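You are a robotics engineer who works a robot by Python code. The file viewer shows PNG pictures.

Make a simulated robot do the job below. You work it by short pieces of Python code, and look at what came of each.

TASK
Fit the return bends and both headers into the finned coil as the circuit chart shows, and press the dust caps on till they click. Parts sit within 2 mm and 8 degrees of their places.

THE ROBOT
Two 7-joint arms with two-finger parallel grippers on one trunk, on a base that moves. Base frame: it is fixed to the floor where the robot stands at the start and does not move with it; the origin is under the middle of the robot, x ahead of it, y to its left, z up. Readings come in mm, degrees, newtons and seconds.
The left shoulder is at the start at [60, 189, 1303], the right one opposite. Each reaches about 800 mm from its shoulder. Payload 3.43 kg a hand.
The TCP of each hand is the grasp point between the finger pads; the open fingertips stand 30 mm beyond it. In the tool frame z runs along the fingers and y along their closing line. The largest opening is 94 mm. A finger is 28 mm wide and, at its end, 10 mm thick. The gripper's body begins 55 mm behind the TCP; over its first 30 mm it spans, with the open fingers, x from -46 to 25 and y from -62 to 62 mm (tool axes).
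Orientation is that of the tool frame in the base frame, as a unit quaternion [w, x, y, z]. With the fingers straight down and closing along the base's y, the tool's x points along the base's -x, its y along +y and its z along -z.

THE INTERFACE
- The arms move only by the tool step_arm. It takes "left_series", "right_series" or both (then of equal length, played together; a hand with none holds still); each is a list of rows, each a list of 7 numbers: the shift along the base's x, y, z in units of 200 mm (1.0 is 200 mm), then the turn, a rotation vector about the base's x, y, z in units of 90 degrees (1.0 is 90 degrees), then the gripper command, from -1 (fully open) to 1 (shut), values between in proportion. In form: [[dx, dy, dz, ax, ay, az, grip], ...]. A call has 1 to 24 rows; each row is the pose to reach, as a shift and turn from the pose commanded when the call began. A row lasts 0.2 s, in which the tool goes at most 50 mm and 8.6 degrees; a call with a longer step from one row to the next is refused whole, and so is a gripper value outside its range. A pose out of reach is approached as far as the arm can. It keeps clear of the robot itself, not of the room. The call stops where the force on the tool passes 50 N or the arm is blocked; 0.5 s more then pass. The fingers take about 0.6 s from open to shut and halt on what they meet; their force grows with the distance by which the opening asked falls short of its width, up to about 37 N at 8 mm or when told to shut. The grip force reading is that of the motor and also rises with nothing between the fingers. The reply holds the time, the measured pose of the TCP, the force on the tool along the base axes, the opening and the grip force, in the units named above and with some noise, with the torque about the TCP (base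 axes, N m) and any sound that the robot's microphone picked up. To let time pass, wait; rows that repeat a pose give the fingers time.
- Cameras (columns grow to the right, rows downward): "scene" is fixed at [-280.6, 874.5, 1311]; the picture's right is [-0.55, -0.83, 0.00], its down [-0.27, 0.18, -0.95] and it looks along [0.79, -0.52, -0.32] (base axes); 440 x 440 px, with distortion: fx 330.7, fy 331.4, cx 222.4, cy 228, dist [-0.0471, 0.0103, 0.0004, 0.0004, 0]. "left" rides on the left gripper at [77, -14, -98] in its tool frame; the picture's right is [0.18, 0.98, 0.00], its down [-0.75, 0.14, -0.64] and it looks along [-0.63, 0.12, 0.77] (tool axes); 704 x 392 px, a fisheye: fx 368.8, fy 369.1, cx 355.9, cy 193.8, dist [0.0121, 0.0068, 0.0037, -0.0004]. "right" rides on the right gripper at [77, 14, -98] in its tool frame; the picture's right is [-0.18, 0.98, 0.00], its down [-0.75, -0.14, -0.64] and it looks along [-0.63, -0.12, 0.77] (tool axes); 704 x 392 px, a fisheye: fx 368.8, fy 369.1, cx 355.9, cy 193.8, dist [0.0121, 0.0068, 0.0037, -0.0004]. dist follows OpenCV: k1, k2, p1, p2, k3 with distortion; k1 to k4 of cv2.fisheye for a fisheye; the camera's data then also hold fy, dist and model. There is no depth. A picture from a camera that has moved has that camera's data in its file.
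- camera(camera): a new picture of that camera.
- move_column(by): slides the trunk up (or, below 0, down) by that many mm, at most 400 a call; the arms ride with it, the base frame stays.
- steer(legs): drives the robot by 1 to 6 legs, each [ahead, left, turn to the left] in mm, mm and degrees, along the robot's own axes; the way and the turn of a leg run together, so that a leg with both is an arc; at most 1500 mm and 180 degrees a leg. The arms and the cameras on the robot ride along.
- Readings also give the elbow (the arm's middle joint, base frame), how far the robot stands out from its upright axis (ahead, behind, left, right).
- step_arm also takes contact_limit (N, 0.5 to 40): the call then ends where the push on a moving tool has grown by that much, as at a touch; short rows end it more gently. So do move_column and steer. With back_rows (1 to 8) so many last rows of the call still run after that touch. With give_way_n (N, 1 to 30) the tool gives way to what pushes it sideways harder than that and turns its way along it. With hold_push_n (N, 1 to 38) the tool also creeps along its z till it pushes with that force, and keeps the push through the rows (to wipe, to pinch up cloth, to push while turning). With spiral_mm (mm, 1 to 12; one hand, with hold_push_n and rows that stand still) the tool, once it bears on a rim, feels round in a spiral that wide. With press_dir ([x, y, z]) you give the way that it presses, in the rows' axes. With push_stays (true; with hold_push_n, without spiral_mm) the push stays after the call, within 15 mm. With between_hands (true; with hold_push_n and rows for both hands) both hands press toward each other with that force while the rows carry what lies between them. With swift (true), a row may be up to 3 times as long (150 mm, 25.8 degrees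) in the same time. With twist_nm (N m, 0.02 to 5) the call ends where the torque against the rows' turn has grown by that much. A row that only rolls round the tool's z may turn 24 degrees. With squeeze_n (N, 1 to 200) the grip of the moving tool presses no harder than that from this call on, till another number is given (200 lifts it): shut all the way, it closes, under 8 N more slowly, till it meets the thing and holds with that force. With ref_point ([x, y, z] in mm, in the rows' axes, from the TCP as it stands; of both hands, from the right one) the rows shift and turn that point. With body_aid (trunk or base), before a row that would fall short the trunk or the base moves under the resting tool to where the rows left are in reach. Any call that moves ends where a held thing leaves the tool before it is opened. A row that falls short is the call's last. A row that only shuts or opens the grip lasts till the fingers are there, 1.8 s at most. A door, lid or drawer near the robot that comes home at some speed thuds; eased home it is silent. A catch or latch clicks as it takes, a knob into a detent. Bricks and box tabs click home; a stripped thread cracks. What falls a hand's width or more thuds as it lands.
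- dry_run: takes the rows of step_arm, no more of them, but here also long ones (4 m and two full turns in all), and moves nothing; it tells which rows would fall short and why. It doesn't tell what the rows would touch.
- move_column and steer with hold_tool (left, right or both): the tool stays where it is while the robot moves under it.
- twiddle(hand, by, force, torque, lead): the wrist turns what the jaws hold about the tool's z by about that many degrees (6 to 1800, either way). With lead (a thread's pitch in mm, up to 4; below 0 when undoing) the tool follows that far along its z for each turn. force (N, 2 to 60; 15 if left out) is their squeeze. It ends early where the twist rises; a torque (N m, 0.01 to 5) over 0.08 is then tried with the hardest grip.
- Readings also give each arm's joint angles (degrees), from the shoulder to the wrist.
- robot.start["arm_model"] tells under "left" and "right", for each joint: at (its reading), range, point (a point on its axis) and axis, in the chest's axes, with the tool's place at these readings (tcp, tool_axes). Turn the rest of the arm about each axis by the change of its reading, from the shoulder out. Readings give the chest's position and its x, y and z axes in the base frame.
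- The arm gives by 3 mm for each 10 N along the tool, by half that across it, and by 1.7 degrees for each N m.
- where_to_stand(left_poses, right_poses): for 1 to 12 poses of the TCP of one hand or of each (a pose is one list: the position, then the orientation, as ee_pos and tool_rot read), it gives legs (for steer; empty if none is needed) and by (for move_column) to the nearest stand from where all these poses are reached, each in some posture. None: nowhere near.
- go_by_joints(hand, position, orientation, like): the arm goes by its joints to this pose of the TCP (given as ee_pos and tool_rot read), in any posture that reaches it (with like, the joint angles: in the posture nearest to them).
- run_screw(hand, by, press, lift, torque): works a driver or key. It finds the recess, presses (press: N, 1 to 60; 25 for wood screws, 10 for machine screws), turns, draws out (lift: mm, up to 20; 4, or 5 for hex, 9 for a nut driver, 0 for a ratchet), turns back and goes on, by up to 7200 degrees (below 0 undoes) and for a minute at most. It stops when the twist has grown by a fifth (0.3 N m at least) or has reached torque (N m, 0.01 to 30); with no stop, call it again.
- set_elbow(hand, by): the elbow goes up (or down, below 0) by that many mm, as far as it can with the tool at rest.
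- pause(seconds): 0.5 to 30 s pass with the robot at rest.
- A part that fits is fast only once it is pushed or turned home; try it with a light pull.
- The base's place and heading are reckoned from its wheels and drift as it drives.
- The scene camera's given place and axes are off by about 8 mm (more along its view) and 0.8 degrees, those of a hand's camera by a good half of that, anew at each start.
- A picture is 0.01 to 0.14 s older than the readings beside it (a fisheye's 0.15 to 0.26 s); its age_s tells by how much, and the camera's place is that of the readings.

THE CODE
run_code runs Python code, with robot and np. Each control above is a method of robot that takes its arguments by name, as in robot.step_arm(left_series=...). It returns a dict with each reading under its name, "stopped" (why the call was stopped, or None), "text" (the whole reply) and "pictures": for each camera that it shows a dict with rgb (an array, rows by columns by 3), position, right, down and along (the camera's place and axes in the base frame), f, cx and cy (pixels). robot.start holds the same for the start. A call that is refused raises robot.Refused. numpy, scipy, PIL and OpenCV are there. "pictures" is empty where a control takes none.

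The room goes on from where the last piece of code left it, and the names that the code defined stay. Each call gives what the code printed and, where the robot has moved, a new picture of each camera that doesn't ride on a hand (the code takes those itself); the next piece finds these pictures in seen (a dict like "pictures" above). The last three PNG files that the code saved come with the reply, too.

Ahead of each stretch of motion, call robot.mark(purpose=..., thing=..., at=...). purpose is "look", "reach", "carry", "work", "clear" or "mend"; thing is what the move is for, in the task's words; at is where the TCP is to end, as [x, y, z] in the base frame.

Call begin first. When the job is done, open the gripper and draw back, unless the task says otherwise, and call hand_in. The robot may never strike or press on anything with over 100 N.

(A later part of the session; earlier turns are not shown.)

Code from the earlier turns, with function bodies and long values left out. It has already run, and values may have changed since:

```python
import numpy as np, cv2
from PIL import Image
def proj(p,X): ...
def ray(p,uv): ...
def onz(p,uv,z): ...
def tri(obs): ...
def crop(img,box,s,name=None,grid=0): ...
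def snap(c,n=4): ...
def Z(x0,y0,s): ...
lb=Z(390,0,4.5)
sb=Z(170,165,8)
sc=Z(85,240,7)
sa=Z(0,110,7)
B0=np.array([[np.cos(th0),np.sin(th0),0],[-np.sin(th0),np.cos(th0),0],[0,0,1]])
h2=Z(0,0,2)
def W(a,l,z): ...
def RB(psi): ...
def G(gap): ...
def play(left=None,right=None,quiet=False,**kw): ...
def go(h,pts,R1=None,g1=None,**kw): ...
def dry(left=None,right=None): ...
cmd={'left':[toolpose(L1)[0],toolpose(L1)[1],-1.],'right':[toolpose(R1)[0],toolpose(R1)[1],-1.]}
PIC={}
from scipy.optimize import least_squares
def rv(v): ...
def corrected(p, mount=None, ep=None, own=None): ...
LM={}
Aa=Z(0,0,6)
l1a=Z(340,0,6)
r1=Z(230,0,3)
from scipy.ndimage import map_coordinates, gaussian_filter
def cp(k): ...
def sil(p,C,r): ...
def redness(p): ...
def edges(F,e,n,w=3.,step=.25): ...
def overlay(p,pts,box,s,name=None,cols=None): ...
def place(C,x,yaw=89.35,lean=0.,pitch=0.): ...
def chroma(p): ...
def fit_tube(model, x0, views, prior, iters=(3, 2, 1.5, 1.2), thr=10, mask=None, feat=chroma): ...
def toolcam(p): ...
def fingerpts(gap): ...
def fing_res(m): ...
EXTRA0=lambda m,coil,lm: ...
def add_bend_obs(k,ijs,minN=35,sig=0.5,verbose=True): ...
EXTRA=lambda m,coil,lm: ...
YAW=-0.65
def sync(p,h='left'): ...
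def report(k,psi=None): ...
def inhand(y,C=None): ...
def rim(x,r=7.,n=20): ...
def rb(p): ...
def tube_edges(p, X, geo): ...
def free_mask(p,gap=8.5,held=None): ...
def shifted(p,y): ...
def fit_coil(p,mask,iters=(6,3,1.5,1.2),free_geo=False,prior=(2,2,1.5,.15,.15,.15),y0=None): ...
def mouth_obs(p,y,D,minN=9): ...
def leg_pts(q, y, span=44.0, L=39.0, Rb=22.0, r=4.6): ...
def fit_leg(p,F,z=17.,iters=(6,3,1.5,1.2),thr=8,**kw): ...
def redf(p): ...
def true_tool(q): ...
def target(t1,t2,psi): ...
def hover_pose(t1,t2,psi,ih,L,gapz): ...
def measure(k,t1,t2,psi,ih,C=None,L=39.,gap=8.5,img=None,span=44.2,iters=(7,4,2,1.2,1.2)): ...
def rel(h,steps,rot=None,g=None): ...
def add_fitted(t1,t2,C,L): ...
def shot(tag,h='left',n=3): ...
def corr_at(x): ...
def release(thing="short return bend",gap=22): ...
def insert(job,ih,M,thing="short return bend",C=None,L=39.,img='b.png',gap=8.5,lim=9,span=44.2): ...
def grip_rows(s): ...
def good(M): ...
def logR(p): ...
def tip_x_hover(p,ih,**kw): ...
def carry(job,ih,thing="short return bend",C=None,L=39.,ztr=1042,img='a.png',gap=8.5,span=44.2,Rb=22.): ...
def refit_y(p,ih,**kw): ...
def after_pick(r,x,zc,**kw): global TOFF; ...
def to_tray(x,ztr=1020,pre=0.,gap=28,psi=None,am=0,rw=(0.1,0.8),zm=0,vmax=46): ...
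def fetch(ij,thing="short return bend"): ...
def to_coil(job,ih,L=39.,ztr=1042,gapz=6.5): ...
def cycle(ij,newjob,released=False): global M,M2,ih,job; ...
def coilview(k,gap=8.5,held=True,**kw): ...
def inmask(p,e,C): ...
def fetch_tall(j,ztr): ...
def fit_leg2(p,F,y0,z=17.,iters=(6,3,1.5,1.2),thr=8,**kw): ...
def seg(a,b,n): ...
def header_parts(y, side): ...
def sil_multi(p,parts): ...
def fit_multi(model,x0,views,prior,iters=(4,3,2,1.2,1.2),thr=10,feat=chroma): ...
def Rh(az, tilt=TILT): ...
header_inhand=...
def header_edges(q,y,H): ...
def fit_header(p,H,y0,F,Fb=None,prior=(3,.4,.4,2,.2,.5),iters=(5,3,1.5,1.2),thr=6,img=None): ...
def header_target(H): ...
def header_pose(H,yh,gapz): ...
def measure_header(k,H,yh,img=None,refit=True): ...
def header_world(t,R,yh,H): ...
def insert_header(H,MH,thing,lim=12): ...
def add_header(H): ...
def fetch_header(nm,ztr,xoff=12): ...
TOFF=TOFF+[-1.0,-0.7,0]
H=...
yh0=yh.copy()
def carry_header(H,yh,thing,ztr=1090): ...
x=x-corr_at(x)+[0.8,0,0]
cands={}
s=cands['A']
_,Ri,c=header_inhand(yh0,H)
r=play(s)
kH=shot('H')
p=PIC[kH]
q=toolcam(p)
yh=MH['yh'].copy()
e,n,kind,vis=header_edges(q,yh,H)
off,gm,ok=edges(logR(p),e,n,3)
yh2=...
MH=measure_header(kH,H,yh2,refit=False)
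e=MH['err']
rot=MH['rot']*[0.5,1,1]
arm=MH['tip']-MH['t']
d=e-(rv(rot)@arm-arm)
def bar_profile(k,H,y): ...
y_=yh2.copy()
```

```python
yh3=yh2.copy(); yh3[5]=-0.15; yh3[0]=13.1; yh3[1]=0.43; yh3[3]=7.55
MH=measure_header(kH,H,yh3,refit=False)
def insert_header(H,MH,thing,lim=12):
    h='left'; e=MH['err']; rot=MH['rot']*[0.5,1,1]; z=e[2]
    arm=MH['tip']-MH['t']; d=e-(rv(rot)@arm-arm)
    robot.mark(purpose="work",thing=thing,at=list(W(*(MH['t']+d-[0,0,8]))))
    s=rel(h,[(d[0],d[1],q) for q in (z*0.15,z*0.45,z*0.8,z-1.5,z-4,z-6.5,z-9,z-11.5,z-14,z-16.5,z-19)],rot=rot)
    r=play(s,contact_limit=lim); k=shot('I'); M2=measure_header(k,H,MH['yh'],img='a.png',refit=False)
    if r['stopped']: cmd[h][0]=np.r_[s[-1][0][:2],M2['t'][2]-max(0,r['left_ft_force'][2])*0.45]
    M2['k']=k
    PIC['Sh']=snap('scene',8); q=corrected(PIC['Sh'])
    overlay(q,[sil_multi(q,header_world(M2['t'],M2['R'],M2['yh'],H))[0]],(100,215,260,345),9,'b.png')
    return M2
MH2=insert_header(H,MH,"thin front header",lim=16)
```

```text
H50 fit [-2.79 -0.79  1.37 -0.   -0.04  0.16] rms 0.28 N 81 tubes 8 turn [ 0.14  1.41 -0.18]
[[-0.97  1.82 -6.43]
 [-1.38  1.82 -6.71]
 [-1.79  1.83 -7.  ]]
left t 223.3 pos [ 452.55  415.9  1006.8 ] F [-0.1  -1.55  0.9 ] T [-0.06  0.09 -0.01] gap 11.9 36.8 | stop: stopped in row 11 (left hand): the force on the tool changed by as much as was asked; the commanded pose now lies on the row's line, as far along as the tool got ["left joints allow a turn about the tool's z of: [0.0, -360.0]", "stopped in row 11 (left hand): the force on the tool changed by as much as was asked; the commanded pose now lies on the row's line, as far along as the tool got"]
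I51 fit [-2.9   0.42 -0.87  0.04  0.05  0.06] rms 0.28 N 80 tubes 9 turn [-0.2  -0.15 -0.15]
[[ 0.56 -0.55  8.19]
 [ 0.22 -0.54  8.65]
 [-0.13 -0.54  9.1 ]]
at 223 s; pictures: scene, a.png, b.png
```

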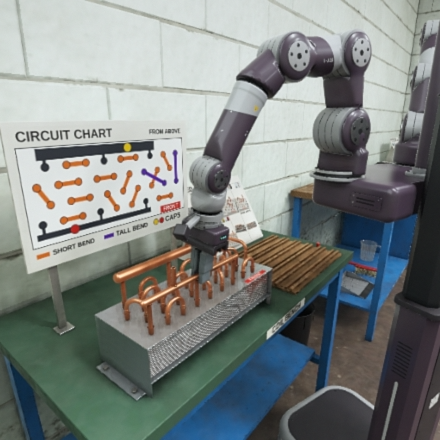

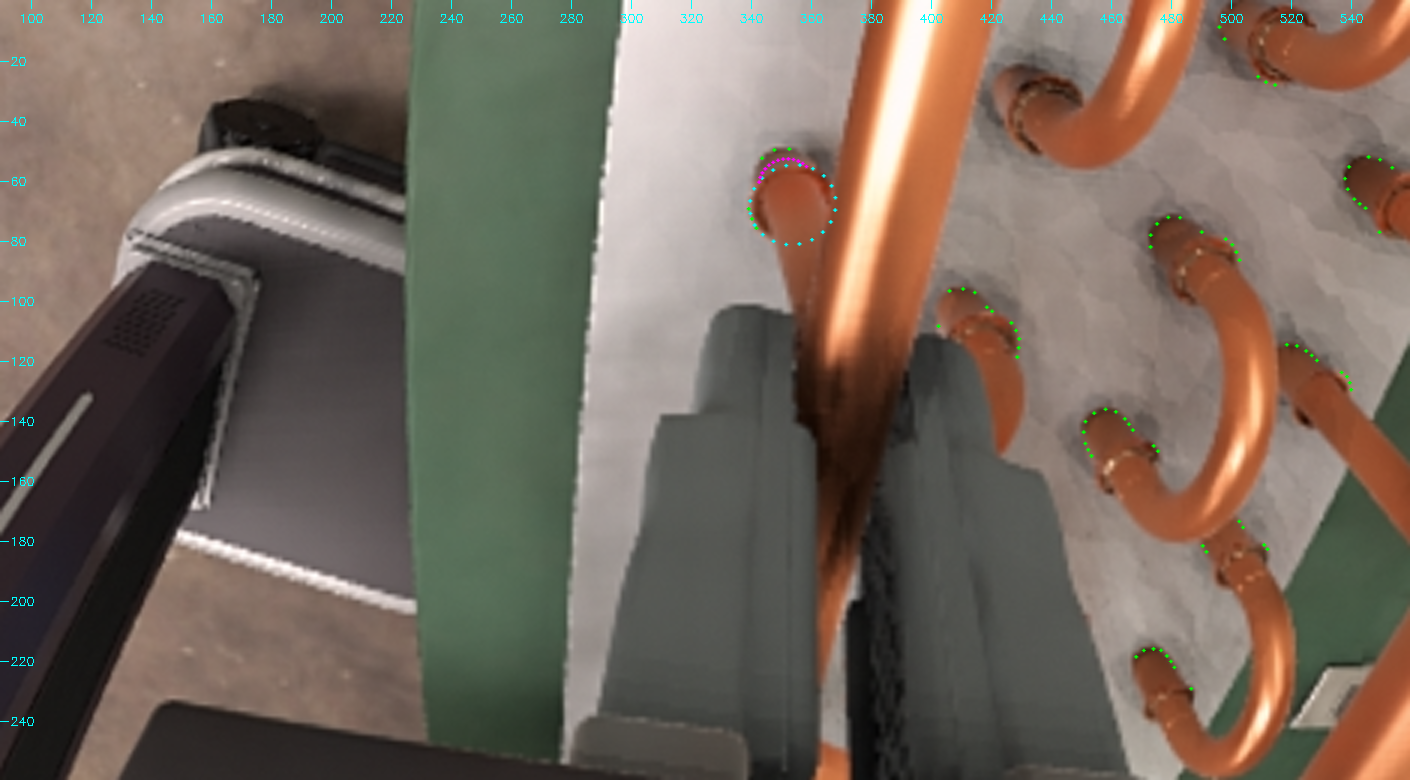

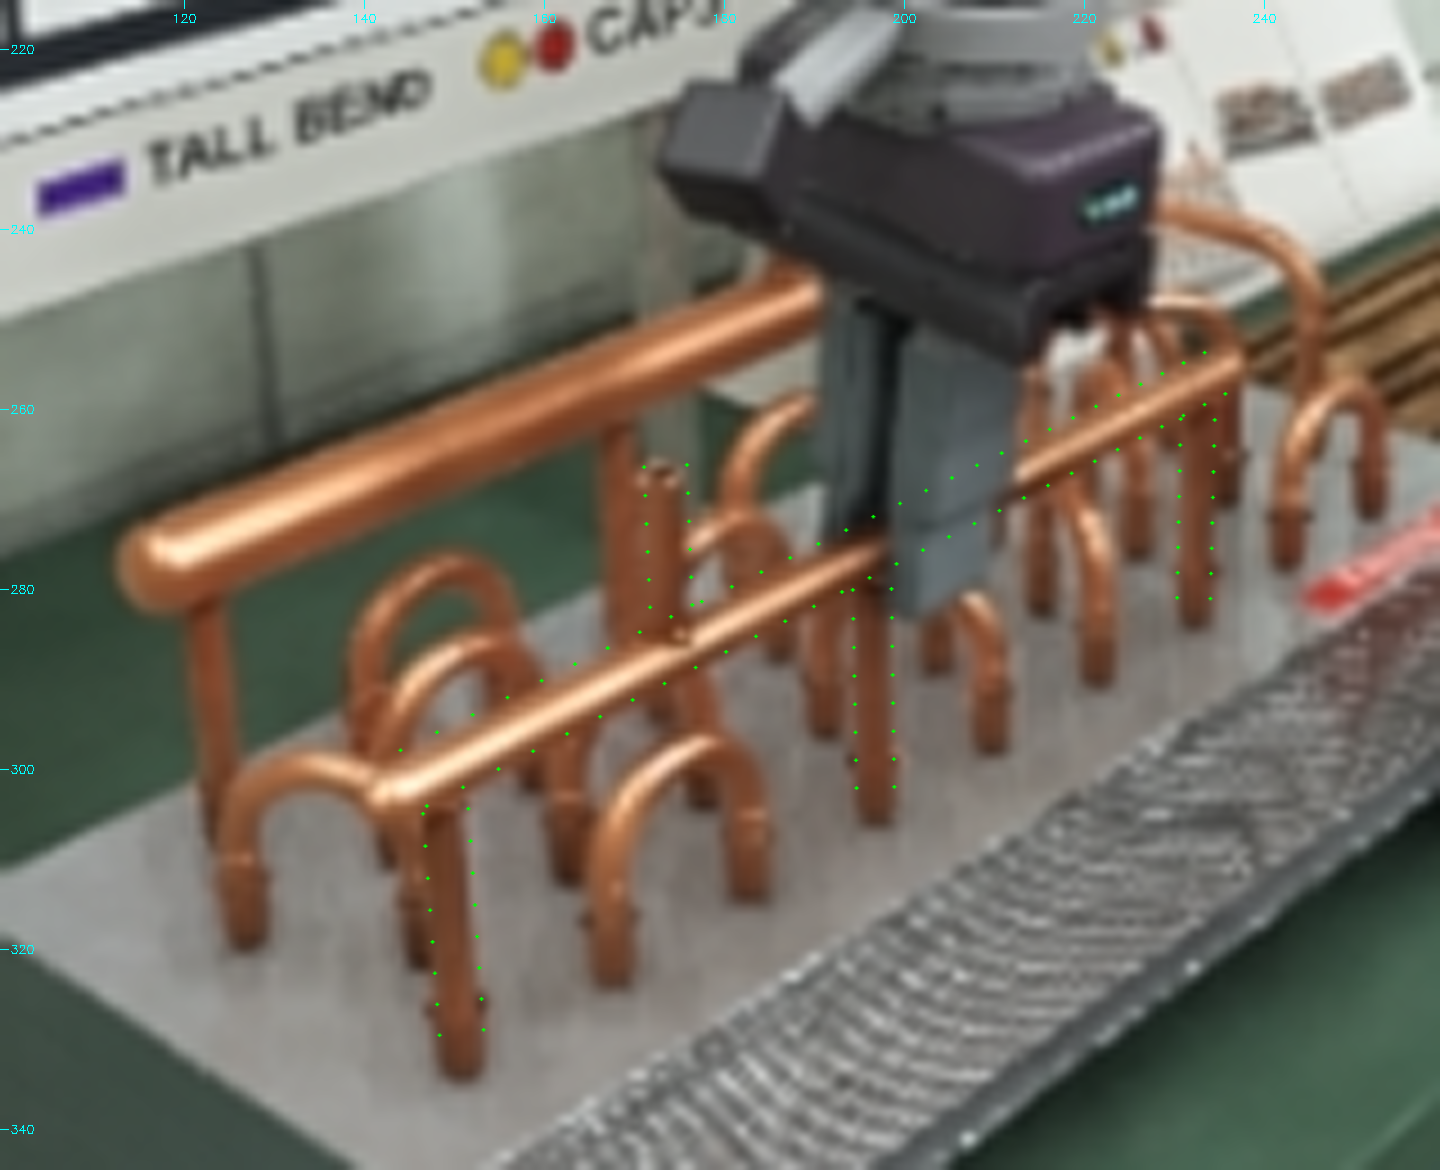

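```python
add_header(H)
def blob(p,guess,col,w=22):
    u=proj(p,guess)[0].round().astype(int); x0,y0=max(0,u[0]-w),max(0,u[1]-w); im=p['rgb'][y0:u[1]+w,x0:u[0]+w]
    F=(im[...,0]-im[...,2])/(im[...,0]+im[...,2]+15) if col=='y' else (im[...,0]-im[...,1])/(im[...,0]+im[...,1]+15)
    return F,(x0,y0)
ks=['A0','L1','L0','H45','I47','H50','I51','H42','I43','H33','H6']; tiles=[]
for k in ks:
    p=cp(k); u=proj(p,LM['yel']-[0,0,8])[0]
    if 20<u[0]<684 and 20<u[1]<372:
        b=(int(u[0])-20,int(u[1])-20,int(u[0])+20,int(u[1])+20); a=overlay(dict(p,rgb=255*(p['rgb']/255)**.7),[proj(p,rim(LM['yel'],6.3,12)),proj(p,rim(LM['yel']-[0,0,16],7.2,12))],b,8); cv2.putText(a,k,(5,310),0,.8,(255,255,255),2); tiles.append(a)
while len(tiles)%4: tiles.append(tiles[0]*0)
Image.fromarray(np.vstack([np.hstack(tiles[i:i+4]) for i in range(0,len(tiles),4)])).save('a.png')
print(LM['yel'],LM['red'],LM['pf1'],LM['pf2'],LM['pf3'],LM['sheetBL'])
crop(PIC['H42']['rgb'],(0,0,704,392),2,'b.png',50); crop(PIC['H33']['rgb'],(0,0,704,392),2,'c.png',50);
```

```text
[906.14 156.21 814.26] [ 491.29 -371.33  816.16] [750.34 169.07 800.03] [749.01 208.14 803.1 ] [787.82 168.64 801.53] [744.39  87.57 803.13]
at 223 s; pictures: a.png, b.png, c.png
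```

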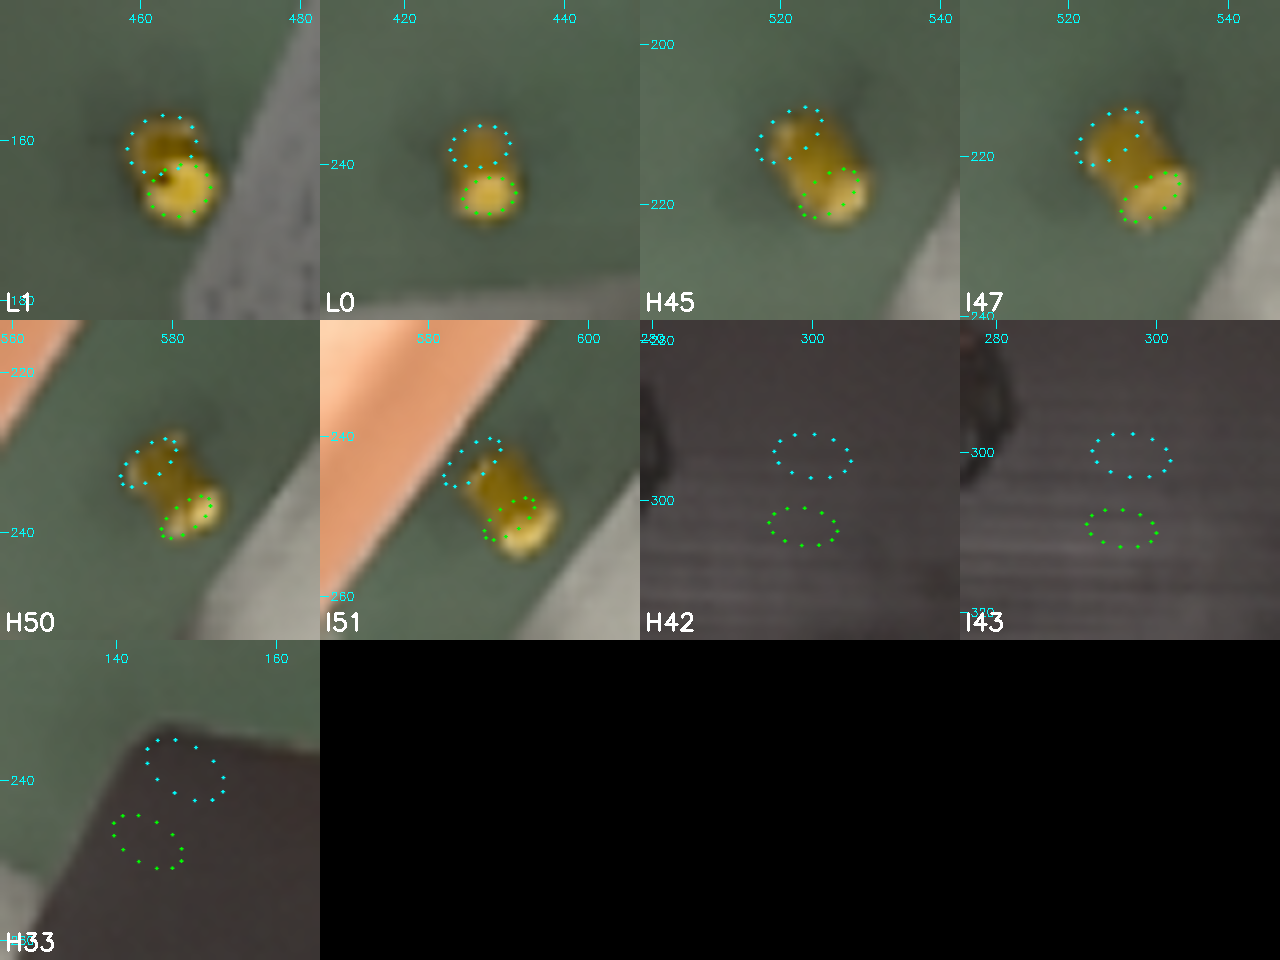

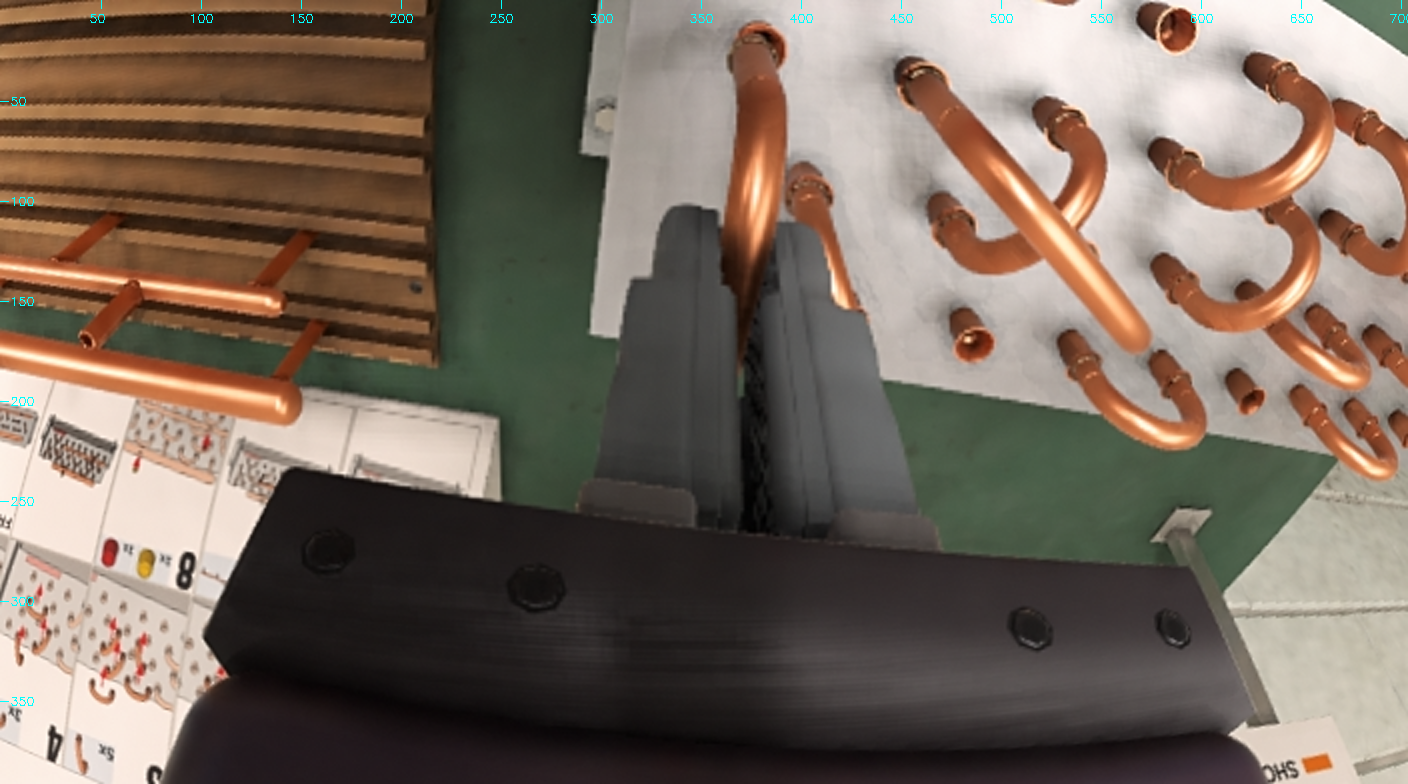

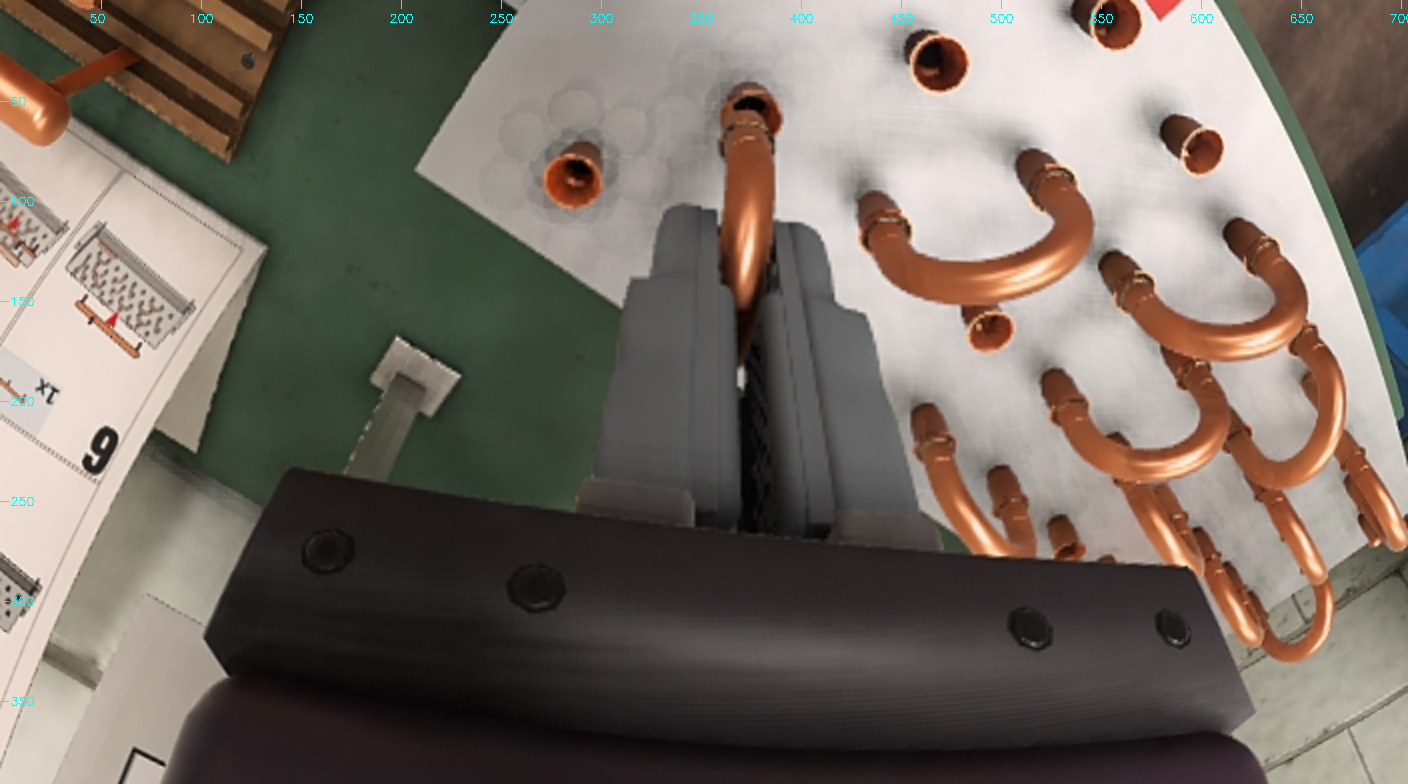

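```python
rbz=Z(560,160,5)
def TC(n,*obs):
    X,e=tri([(cp(k),u) for k,u in obs]); print(n,X,np.array(e).ravel()); return X
cBR=TC('chart BR',('H33',h2(146,595)),('L0',lb(165,1191)),('R0',rbz(601,494)),('S0',sa(1315,780)))
cBL=TC('chart BL',('H42',h2(1333,716)),('S0',sa(195,1148)))
TC('foot corner',('H33',h2(195,452)),('S0',sc(562,96)))
TC('dot r0c8',('L1',h2(1407-120,783-78)),('S0',sa(1225,298))); TC('dot r2c8',('L1',h2(1407-220,783-284)),('S0',sa(1232,494)))
def onpl(k,uv,P0,n):
    p=cp(k); d=ray(p,uv)[0]; o=p['position']; return o+d*((np.array(P0)-o)@n)/(d@n)
nA=np.array([1,0.0125,0]); nL=np.array([-0.0125,1,0])
print('chart TR',onpl('S0',sa(1300,72),cBR,nA))
for k,u in [('R0',rbz(528,958)),('H33',h2(0,780)),('H33',h2(150,432)),('L1',h2(1407-517,783-238))]: print('sheet edge',k,onpl(k,u,LM['sheetBL'],nL))
print('sheet TR',onpl('S0',sb(542,84),LM['sheetBR'],nL))
TC('yel',('A0',Aa(84,644)),('L1',l1a(753,1003)),('I47',(530.5,224.3)),('H50',(582,238)))
for k,u in [('H33',h2(200,468)),('H33',h2(255,508)),('H45',h2(1060,465)),('H45',h2(1200,275)),('H45',h2(1300,20)),('L1',l1a(660,1133)),('H50',h2(1165,505)),('H50',h2(1310,305))]: print('back edge',k,onz(cp(k),u,800)[0])
TC('wall joint',('R0',rbz(662,660)),('H33',h2(97,678)))
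crop(PIC['H45']['rgb'],(480,80,704,300),5,'a.png',20); crop(PIC['H33']['rgb'],(0,150,200,392),5,'b.png',20); crop(PIC['A0']['rgb'],(0,60,140,392),3.5,'c.png',20);
```

```text
chart BR [763.09 129.38 978.44] [ 1.2 -0.2  0.4  0.5 -0.3  0.4  0.3  0.1]
chart BL [771.27 650.85 976.47] [-0.  -0.3 -0.1 -0.2]
foot corner [938.42  83.08 799.13] [ 0.2 -0.6 -0.1 -0.2]
dot r0c8 [ 762.59  181.08 1211.87] [0.4 0.9 0.1 0.2]
dot r2c8 [ 762.24  180.94 1125.54] [0.1 0.3 0.  0.1]
chart TR [ 763.07  130.5  1307.67]
sheet edge R0 [ 911.3    89.65 1059.59]
sheet edge H33 [ 875.72   89.21 1051.77]
sheet edge H33 [790.68  88.15 899.13]
sheet edge L1 [ 914.59   89.7  1008.44]
sheet TR [ 883.69 -329.85 1066.02]
yel [906.73 156.83 813.87] [-0.1 -0.3  0.2 -0.3  0.2  0.4  0.1 -0.3]
back edge H33 [953.12  89.8  800.  ]
back edge H33 [962.48 137.21 800.  ]
back edge H45 [950.99 109.12 800.  ]
back edge H45 [984.77 300.32 800.  ]
back edge H45 [965.66 493.82 800.  ]
back edge L1 [959.24 134.39 800.  ]
back edge H50 [961.18 101.06 800.  ]
back edge H50 [976.29 329.24 800.  ]
wall joint [ 778.73  125.94 1020.27] [-2.9 -4.8 -3.  11.4]
at 223 s; pictures: a.png, b.png, c.png
```

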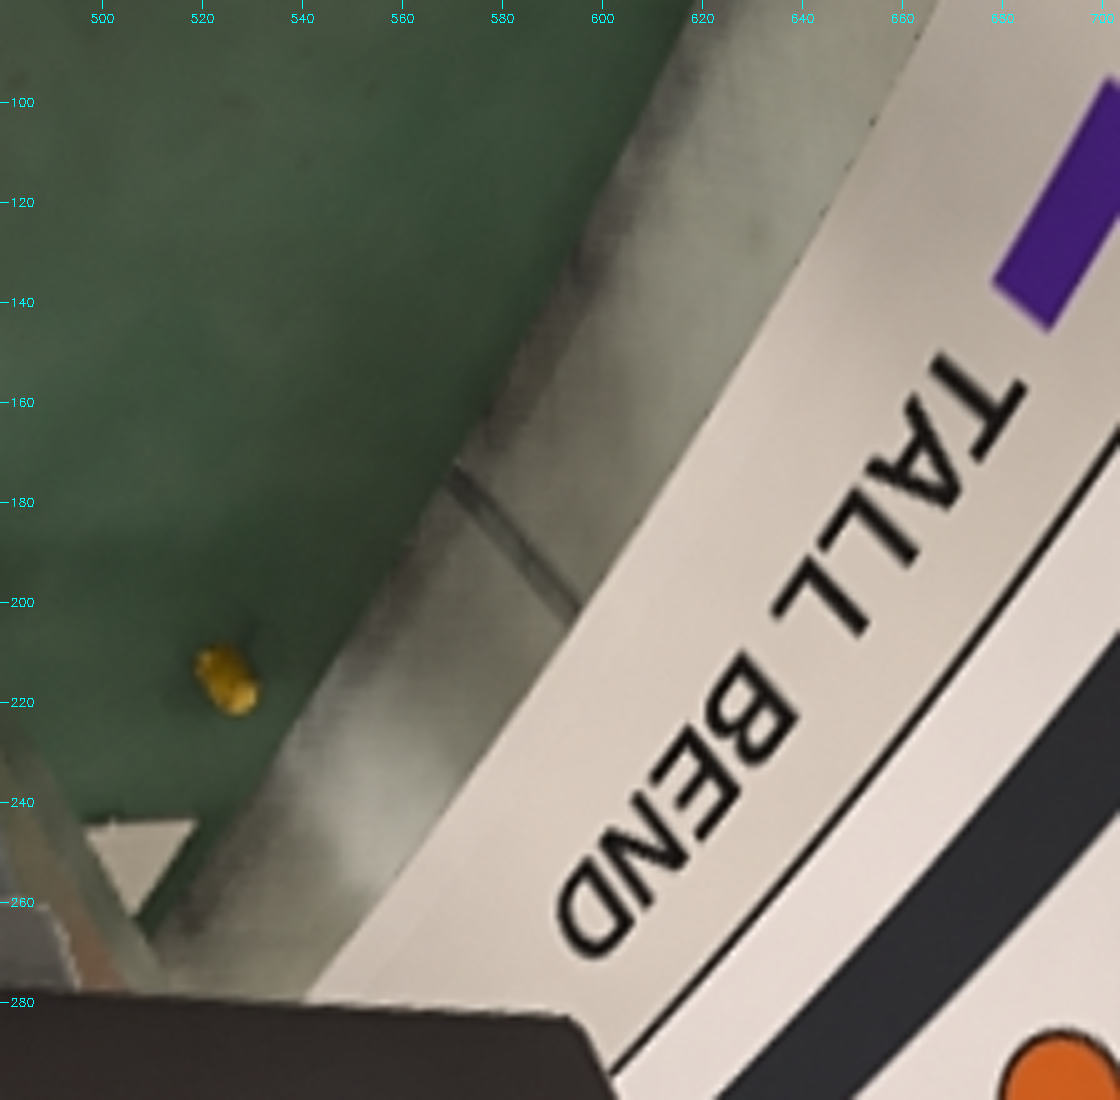

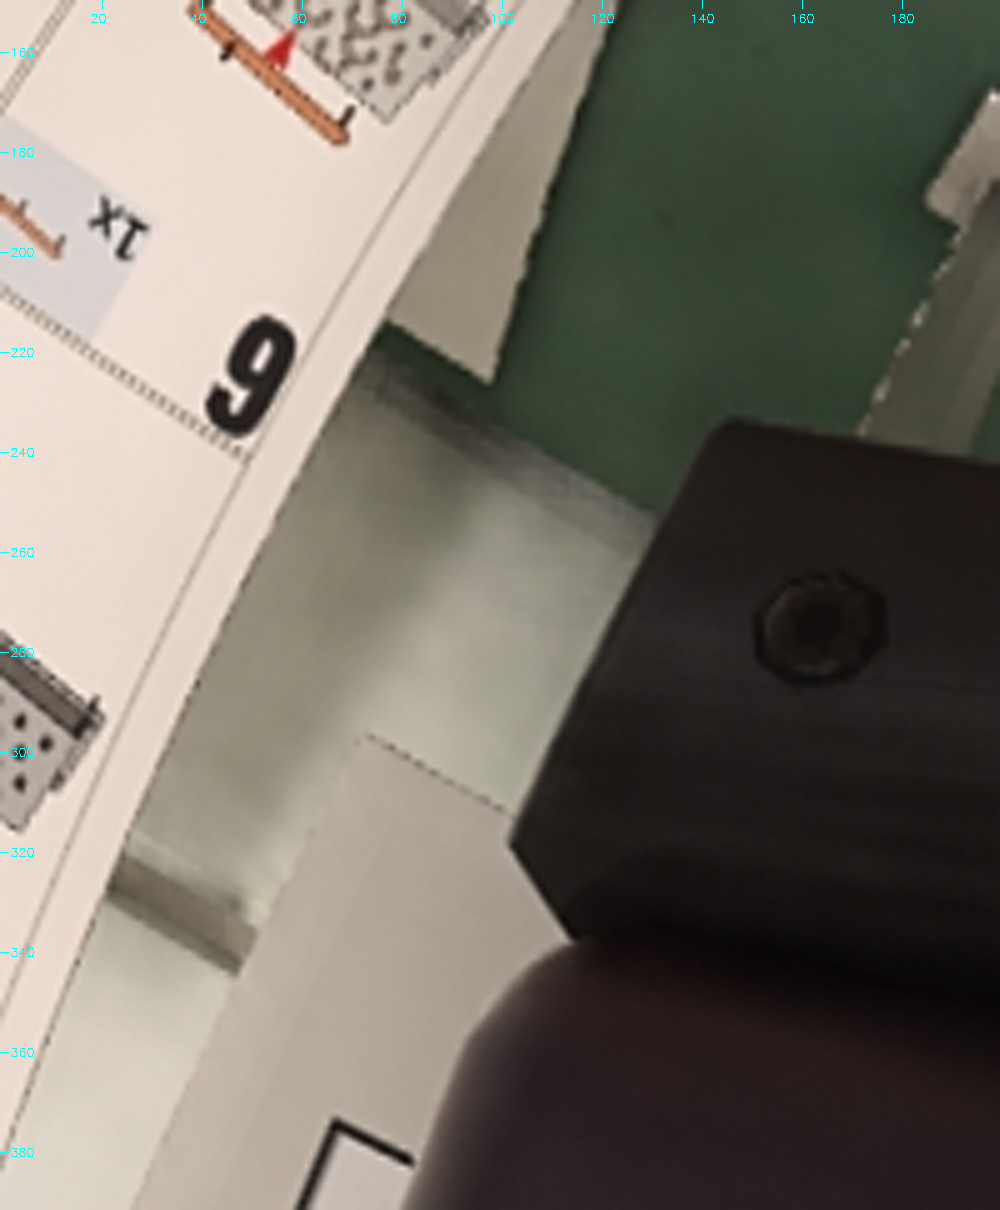

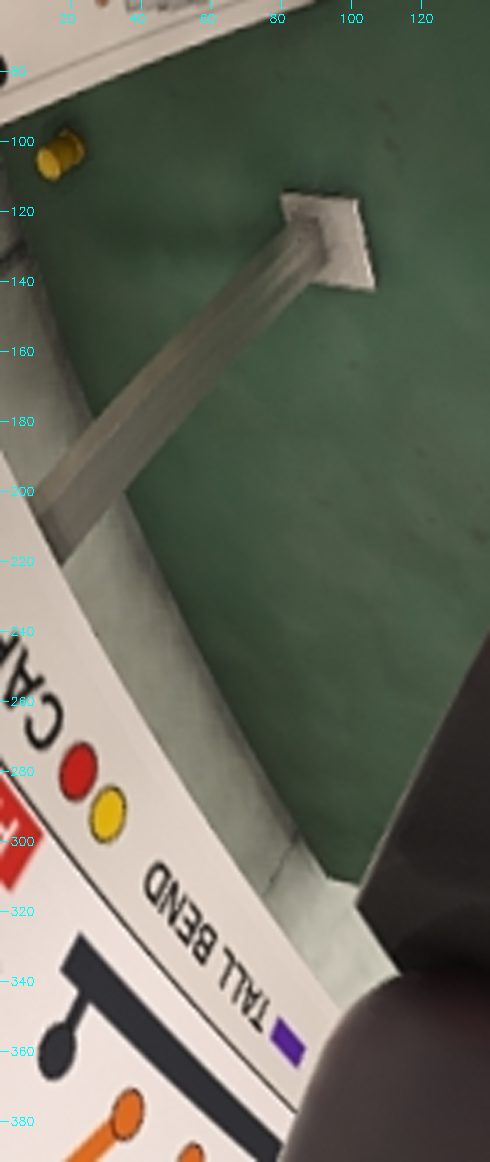

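```python
def line3(obs,zs):
    N=[];D=[]
    for k,u1,u2 in obs:
        p=cp(k); n=np.cross(ray(p,u1)[0],ray(p,u2)[0]); n/=np.linalg.norm(n); N.append(n); D.append(n@p['position'])
    N=np.array(N);D=np.array(D)
    for z in zs:
        x=np.linalg.lstsq(N[:,:2],D-N[:,2]*z,rcond=None)[0]; print('  z',z,x,N@np.r_[x,z]-D)
h45=Z(480,80,5); h33=Z(0,150,5)
print('wall joint'); line3([('H45',h45(452,478),h45(576,615)),('R0',rbz(480,365),rbz(655,655)),('S0',sc(308,20),sc(320,170))],[820,900])
print('sheet edge'); line3([('H33',h33(388,318),h33(3,1150)),('L1',l1a(456,440),l1a(581,1190)),('R0',rbz(245,135),rbz(528,958)),('A0',Aa(564,355),Aa(0,575))],[803,900,1000,1060])
TC('6',('H33',h33(252,376)),('L1',l1a(454,923)),('R0',rbz(339,486)),('R1',r1(1306,510)))
TC('6 corner',('H33',h33(247,459)),('L1',l1a(503,982)),('R0',rbz(371,518)),('R1',r1(1337,535)))
print(onpl('R0',rbz(528,958),[900,84,0],np.array([0.02,1,0])))
PIC['S2']=snap('scene',8); crop(PIC['S2']['rgb'],(150,0,440,270),4.6,'a.png',20);
```

```text
wall joint
  z 820 [981.29 220.67] [ 0.74 -0.12  0.68]
  z 900 [982.81 220.54] [ 2.03 -0.32  1.85]
sheet edge
  z 803 [746.62  88.5 ] [ 0.12 -0.3   0.04  0.16]
  z 900 [801.08  87.  ] [-0.04  0.11 -0.18  0.1 ]
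  z 1000 [857.22  85.45] [-0.2   0.54 -0.4   0.05]
  z 1060 [890.9   84.52] [-0.3   0.79 -0.54  0.02]
6 [805.74  69.84 912.49] [ 0.1  0.1  0.1 -0.5 -0.2 -0.   0.1  0.4]
6 corner [811.76  77.19 926.01] [-0.3  1.7 -0.1 -0.4  0.4 -0.  -1.  -0.5]
[ 893.98   84.12 1063.92]
at 223 s; pictures: a.png
```

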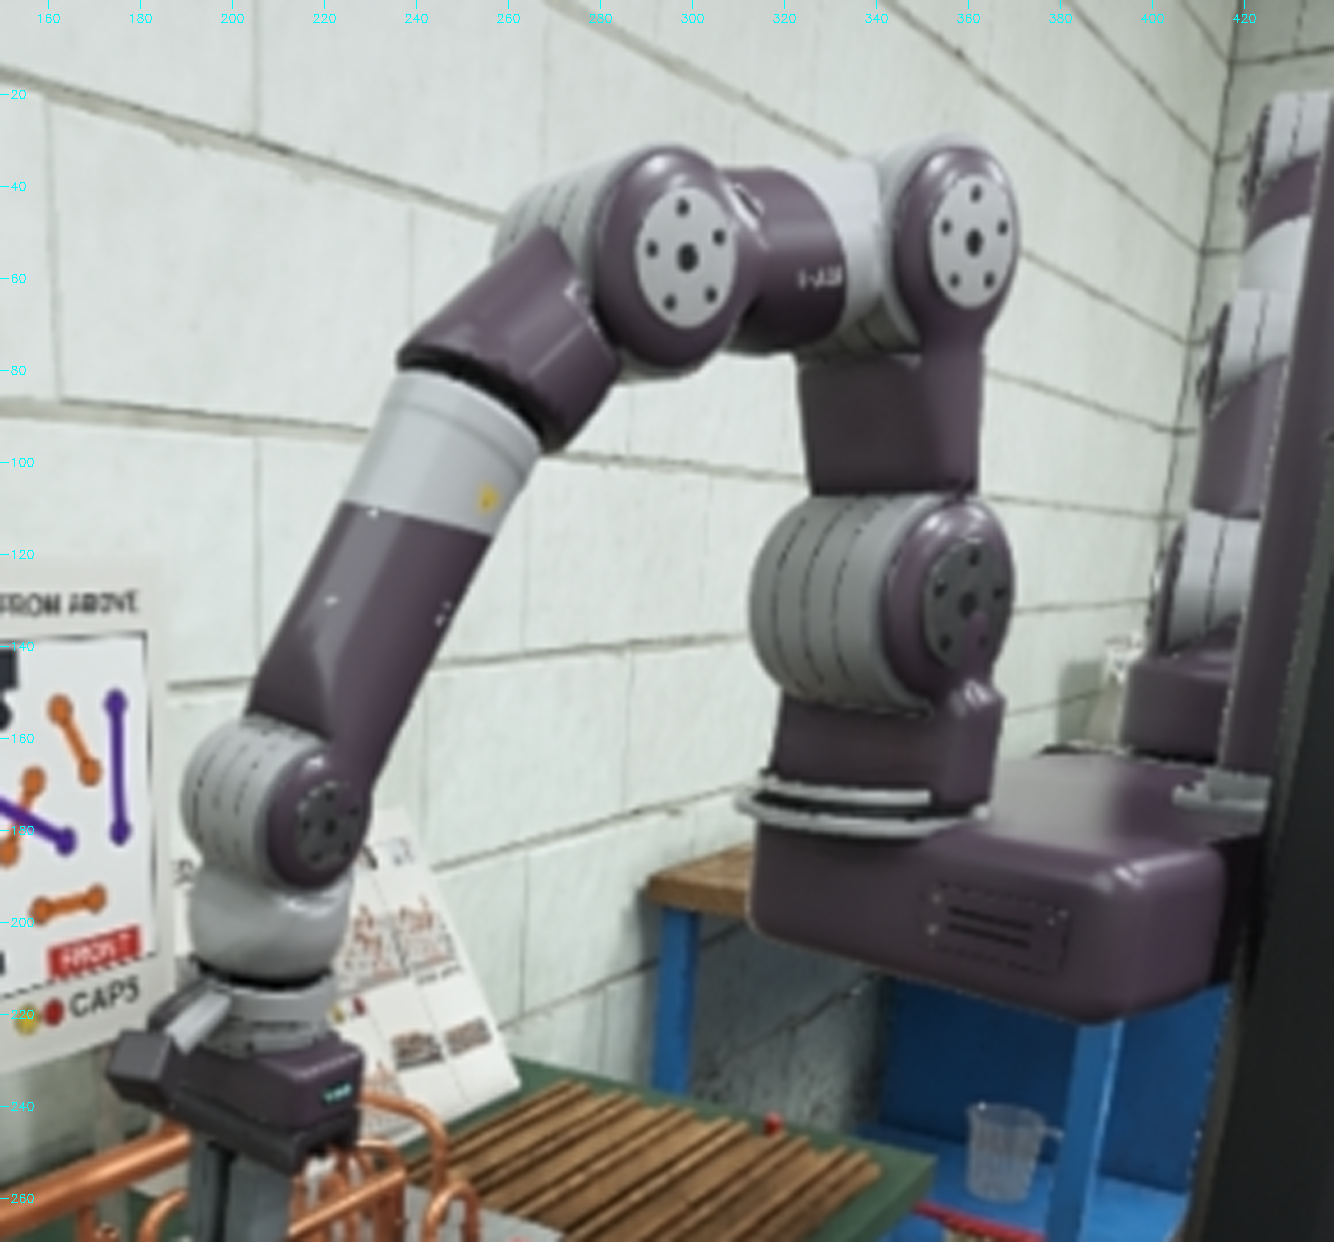

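```python
RED=np.array([491.3,-371.3,815.5])
p=B0@cmd['left'][0]; up=p-(B0@cmd['left'][1])[:,2]*52
x=RED+[0,-3,52]-TOFF*[0.5,0.5,0]
for am in (520,545,500):
    s=go('left',[W(*up),W(am,110,1052),W(x[0],x[1]+15,x[2]+70),W(*x)],RB(90+YAW),G(32),rad=[30,110,50],rw=(0.08,0.5),gw=(0.15,0.6)); s=[(a,b,G(26)+(G(32)-G(26))*min(1,i/8)) for i,(a,b,g) in enumerate(s)]
    d=dry(s); print(len(s),d)
    if 'every row' in d: break
if 'every row' in d:
    release("thin front header",26); kR2=shot('R')
    robot.mark(purpose="reach",thing="red dust cap",at=list(W(x[0],x[1],834)))
    r=play(s); print(r['left_joint angles'])
    kC=shot('C',n=5); report(kC); q=corrected(PIC[kC])
    overlay(q,[proj(q,rim(RED,6.5)),proj(q,rim(RED-[0,0,15.5],7.5))],(290,20,450,160),8,'a.png')
    crop(PIC[kC]['rgb'],(0,0,704,300),2,'b.png',50)
```

```text
22 every row is in reach
left t 229.2 pos [ 492.13 -373.45  867.2 ] F [-0.57 -0.44  1.2 ] T [ 0.05 -0.05 -0.02] gap 32.0 0.2 | stop: None ["left joints allow a turn about the tool's z of: [140.0, -190.0]"]
[-48.1, 97.3, -16.6, 60.4, 0.1, 39.1, -23.8]
C53 tool [ 490.69 -373.59  867.09] off cmd [-1.52  0.44 -0.41] [0.2  0.17 0.32]
at 229 s; pictures: scene, a.png, b.png
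```

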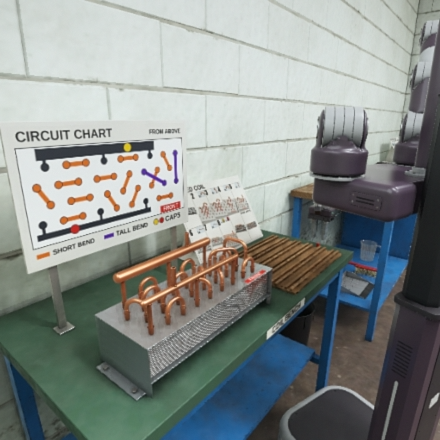

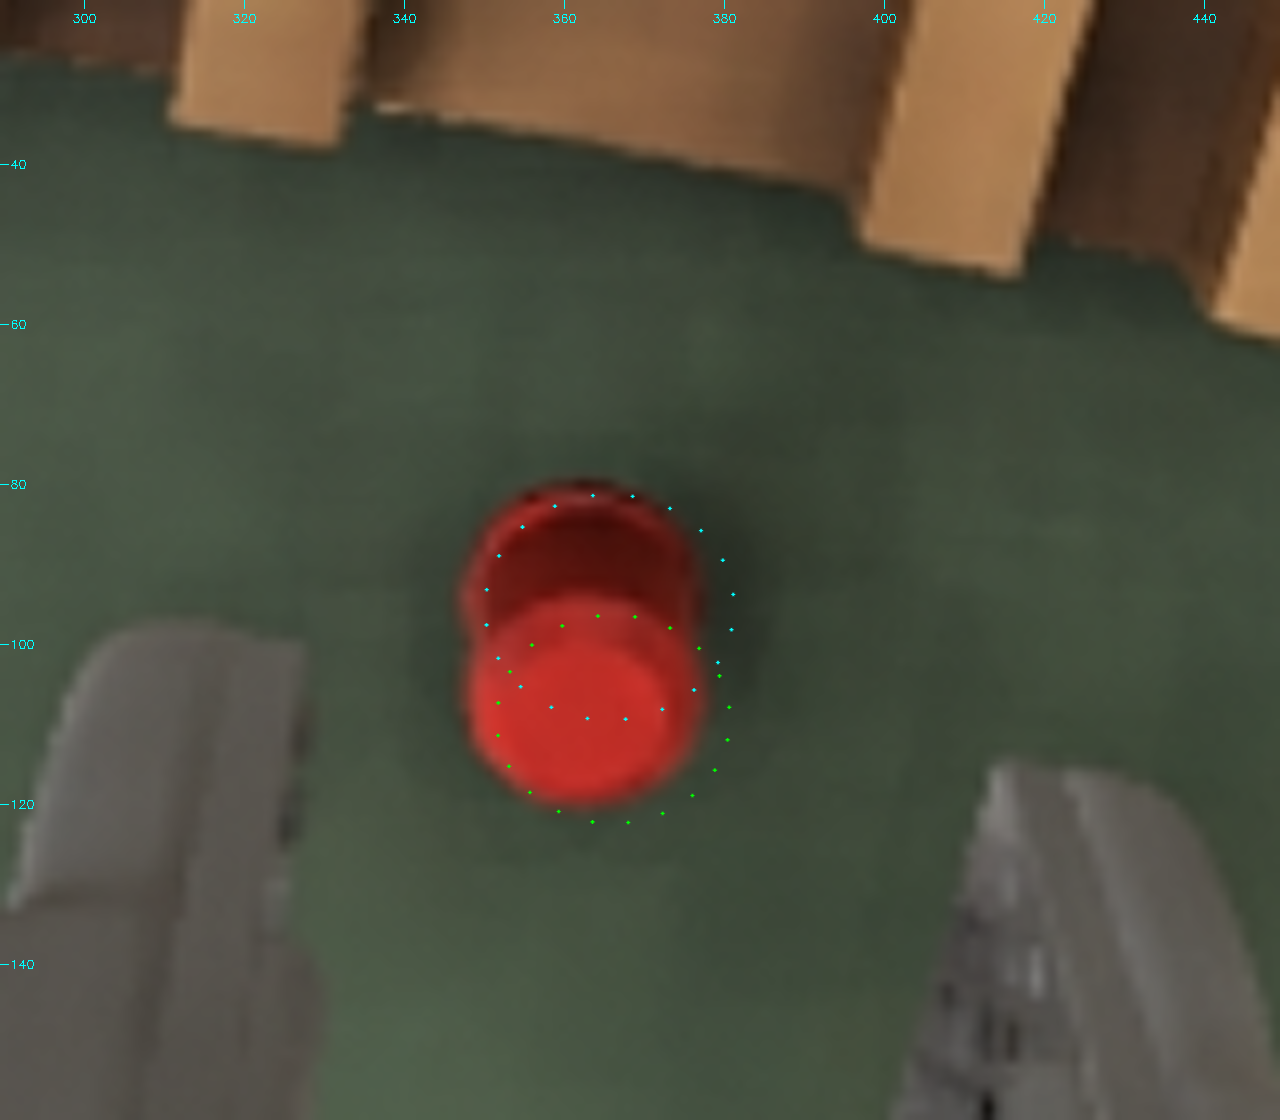

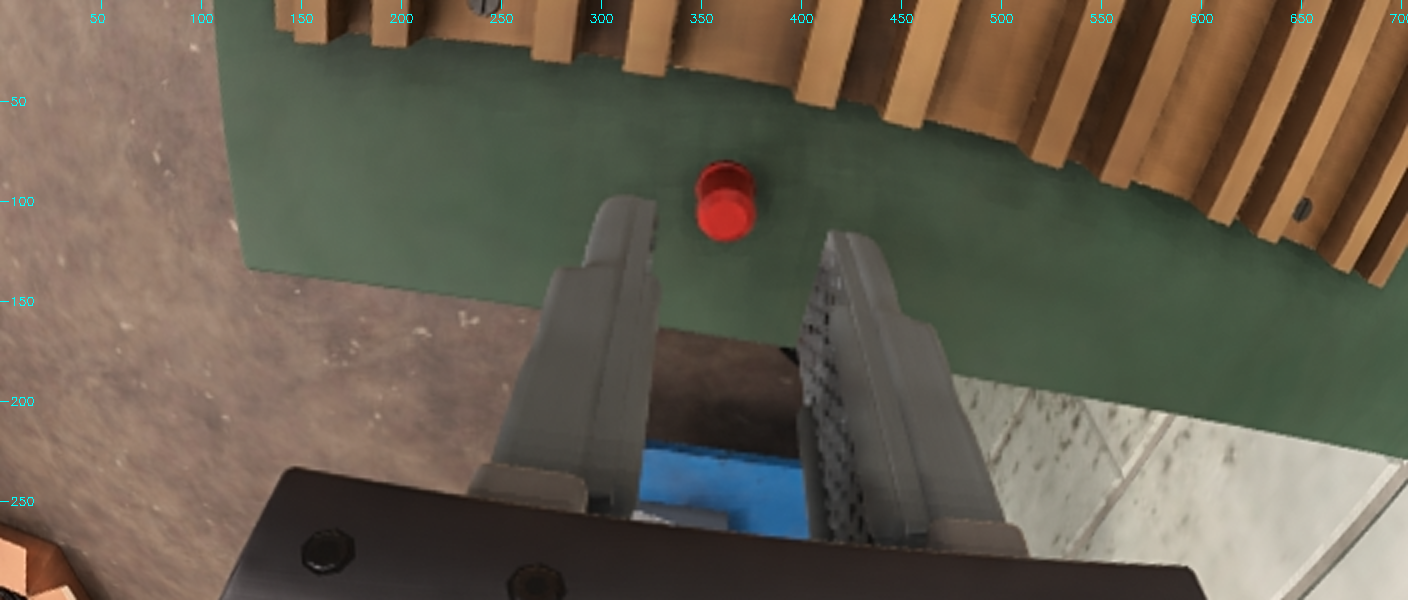

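```python
def cap_edges(q,base,axis=np.array([0,0,1.]),rf=7.4,rb_=6.7,h=15.5):
    axis=np.array(axis,float); d=q['position']-base; u=d-axis*(d@axis); u/=np.linalg.norm(u); v=np.cross(axis,u)
    E=[];N=[];K=[]
    for kind,(z,r,ts) in enumerate([(0.2,rf,np.linspace(-80,80,17)),(h-1.5,rb_,np.linspace(95,265,17))]):
        t=np.radians(ts); U=np.outer(np.cos(t),u)+np.outer(np.sin(t),v); P=base+axis*z+r*U; e=proj(q,P); tg=proj(q,P+.2*np.cross(U,axis))-e; tg/=np.linalg.norm(tg,axis=1)[:,None]
        n=np.c_[tg[:,1],-tg[:,0]]; n*=np.sign((n*(proj(q,P+.3*U)-e)).sum(1))[:,None]; E.append(e);N.append(n);K+= [kind]*17
    return np.concatenate(E),np.concatenate(N),np.array(K)
def capF(p,col):
    im=p['rgb']; return gaussian_filter((im[...,0]-im[...,1])/(im[...,0]+im[...,1]+20)*100 if col=='r' else (im[...,0]-im[...,2])/(im[...,0]+im[...,2]+20)*100,.4)
def fit_cap(q,base0,col,axis=(0,0,1.),iters=(7,4,2,1.2),use=None,free=True,thr=8,F=None,geo=(7.4,6.7,15.5)):
    F=capF(q,col) if F is None else F; base0=np.array(base0,float); axis=np.array(axis,float); a=np.cross(axis,[0,1.,0]); a/=np.linalg.norm(a); b=np.cross(axis,a); y=np.r_[0,0,geo]
    mod=lambda y:cap_edges(q,base0+a*y[0]+b*y[1],axis,*y[2:])
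    for w in iters:
        e,n,K=mod(y); off,gm,ok=edges(F,e,n,w); ok&=gm>thr
        if use is not None: ok&=use(e,n,K)
        t=e+n*off[:,None]; s=least_squares(lambda v:np.r_[((mod(v)[0]-t)*n).sum(1)[ok]/.5,v[:2]/6,(v[2:]-geo)/(np.array([.3,.3,1]) if free else .01)],y,loss='soft_l1'); y=s.x
    return base0+a*y[0]+b*y[1],y[2:],np.sqrt(np.mean(s.fun[:ok.sum()]**2))*.5,t[ok],mod(y)[0]
q=corrected(PIC[kC]); ca=Z(290,20,8)
pts=onz(q,[ca(172,124),ca(338,150),ca(862,246),ca(1020,278),h2(294,42),h2(531,60),h2(884,122),h2(1026,162)],817); print(pts[:,:2].T)
base,geo,e,t,em=fit_cap(q,[490,-370.5,800.],'r'); print(base,geo,e,len(t))
tt,R=true_tool(q); print(tt,R.T@(base-tt))
overlay(q,[t,em],(330,65,400,135),12,'a.png');
```

```text
[[ 463.16  471.64  498.67  507.05  389.9   444.24  517.95  552.23]
 [-340.75 -340.9  -341.28 -341.3  -339.8  -340.75 -341.78 -342.79]]
[ 489.45 -370.49  800.  ] [ 7.24  6.8  16.57] 0.1334205635873844 34
[ 490.69 -373.59  867.09] [ 2.86 -1.06 67.1 ]
at 229 s; pictures: a.png
```

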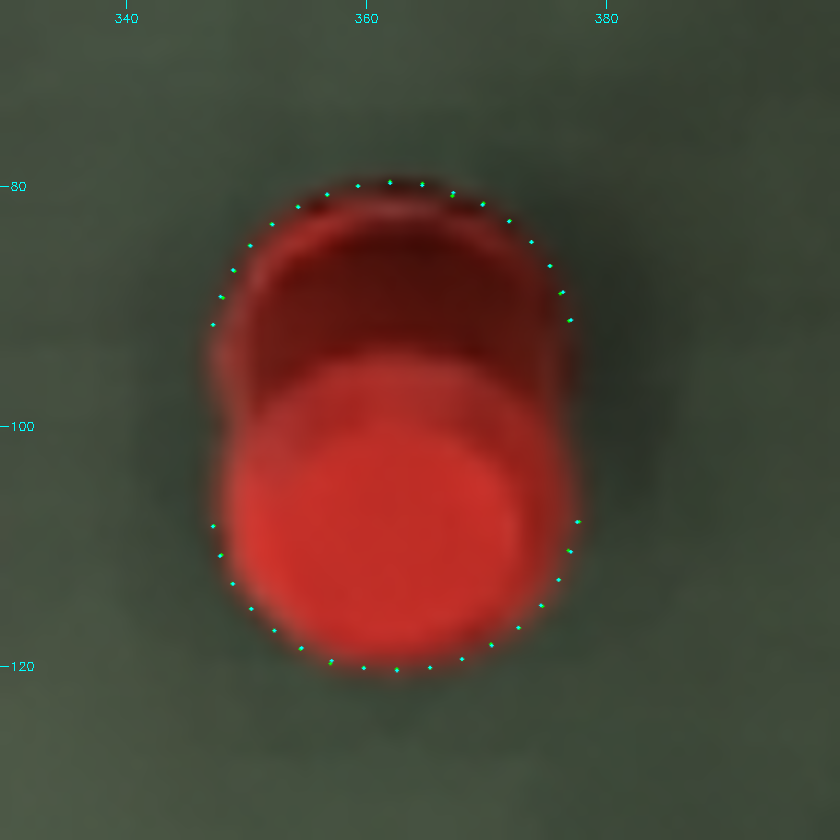

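```python
robot.mark(purpose="reach",thing="red dust cap",at=list(W(489.4,-373.6,834)))
p=B0@cmd['left'][0]
s=grip_rows(go('left',[W(p[0]-1.3,p[1],p[2]-33.3)],g1=G(26),n=4))
r=play(s); kC2=shot('C',n=5); report(kC2)
q=toolcam(PIC[kC2])
use=lambda e,n,K:(e[:,0]>362)&(e[:,0]<386)
b,geo2,e,t,em=fit_cap(q,[2.9,0.3,34.5],'r',axis=(0,0,-1.),use=use,free=False,geo=geo,iters=(4,2,1.2)); print(b,e,len(t))
overlay(dict(q,rgb=255*(q['rgb']/255)**.7),[t,em],(335,95,410,185),11,'a.png');
```

```text
left t 231.8 pos [ 489.98 -372.95  833.8 ] F [-1.07  0.57 -2.  ] T [0.01 0.02 0.02] gap 12.4 37.1 | stop: None ["left joints allow a turn about the tool's z of: [150.0, -190.0]"]
C54 tool [ 488.5  -373.47  833.98] off cmd [-2.41  0.55 -0.22] [0.15 0.09 0.25]
[ 2.95  0.2  34.5 ] 0.27593451388017365 20
at 232 s; pictures: scene, a.png
```

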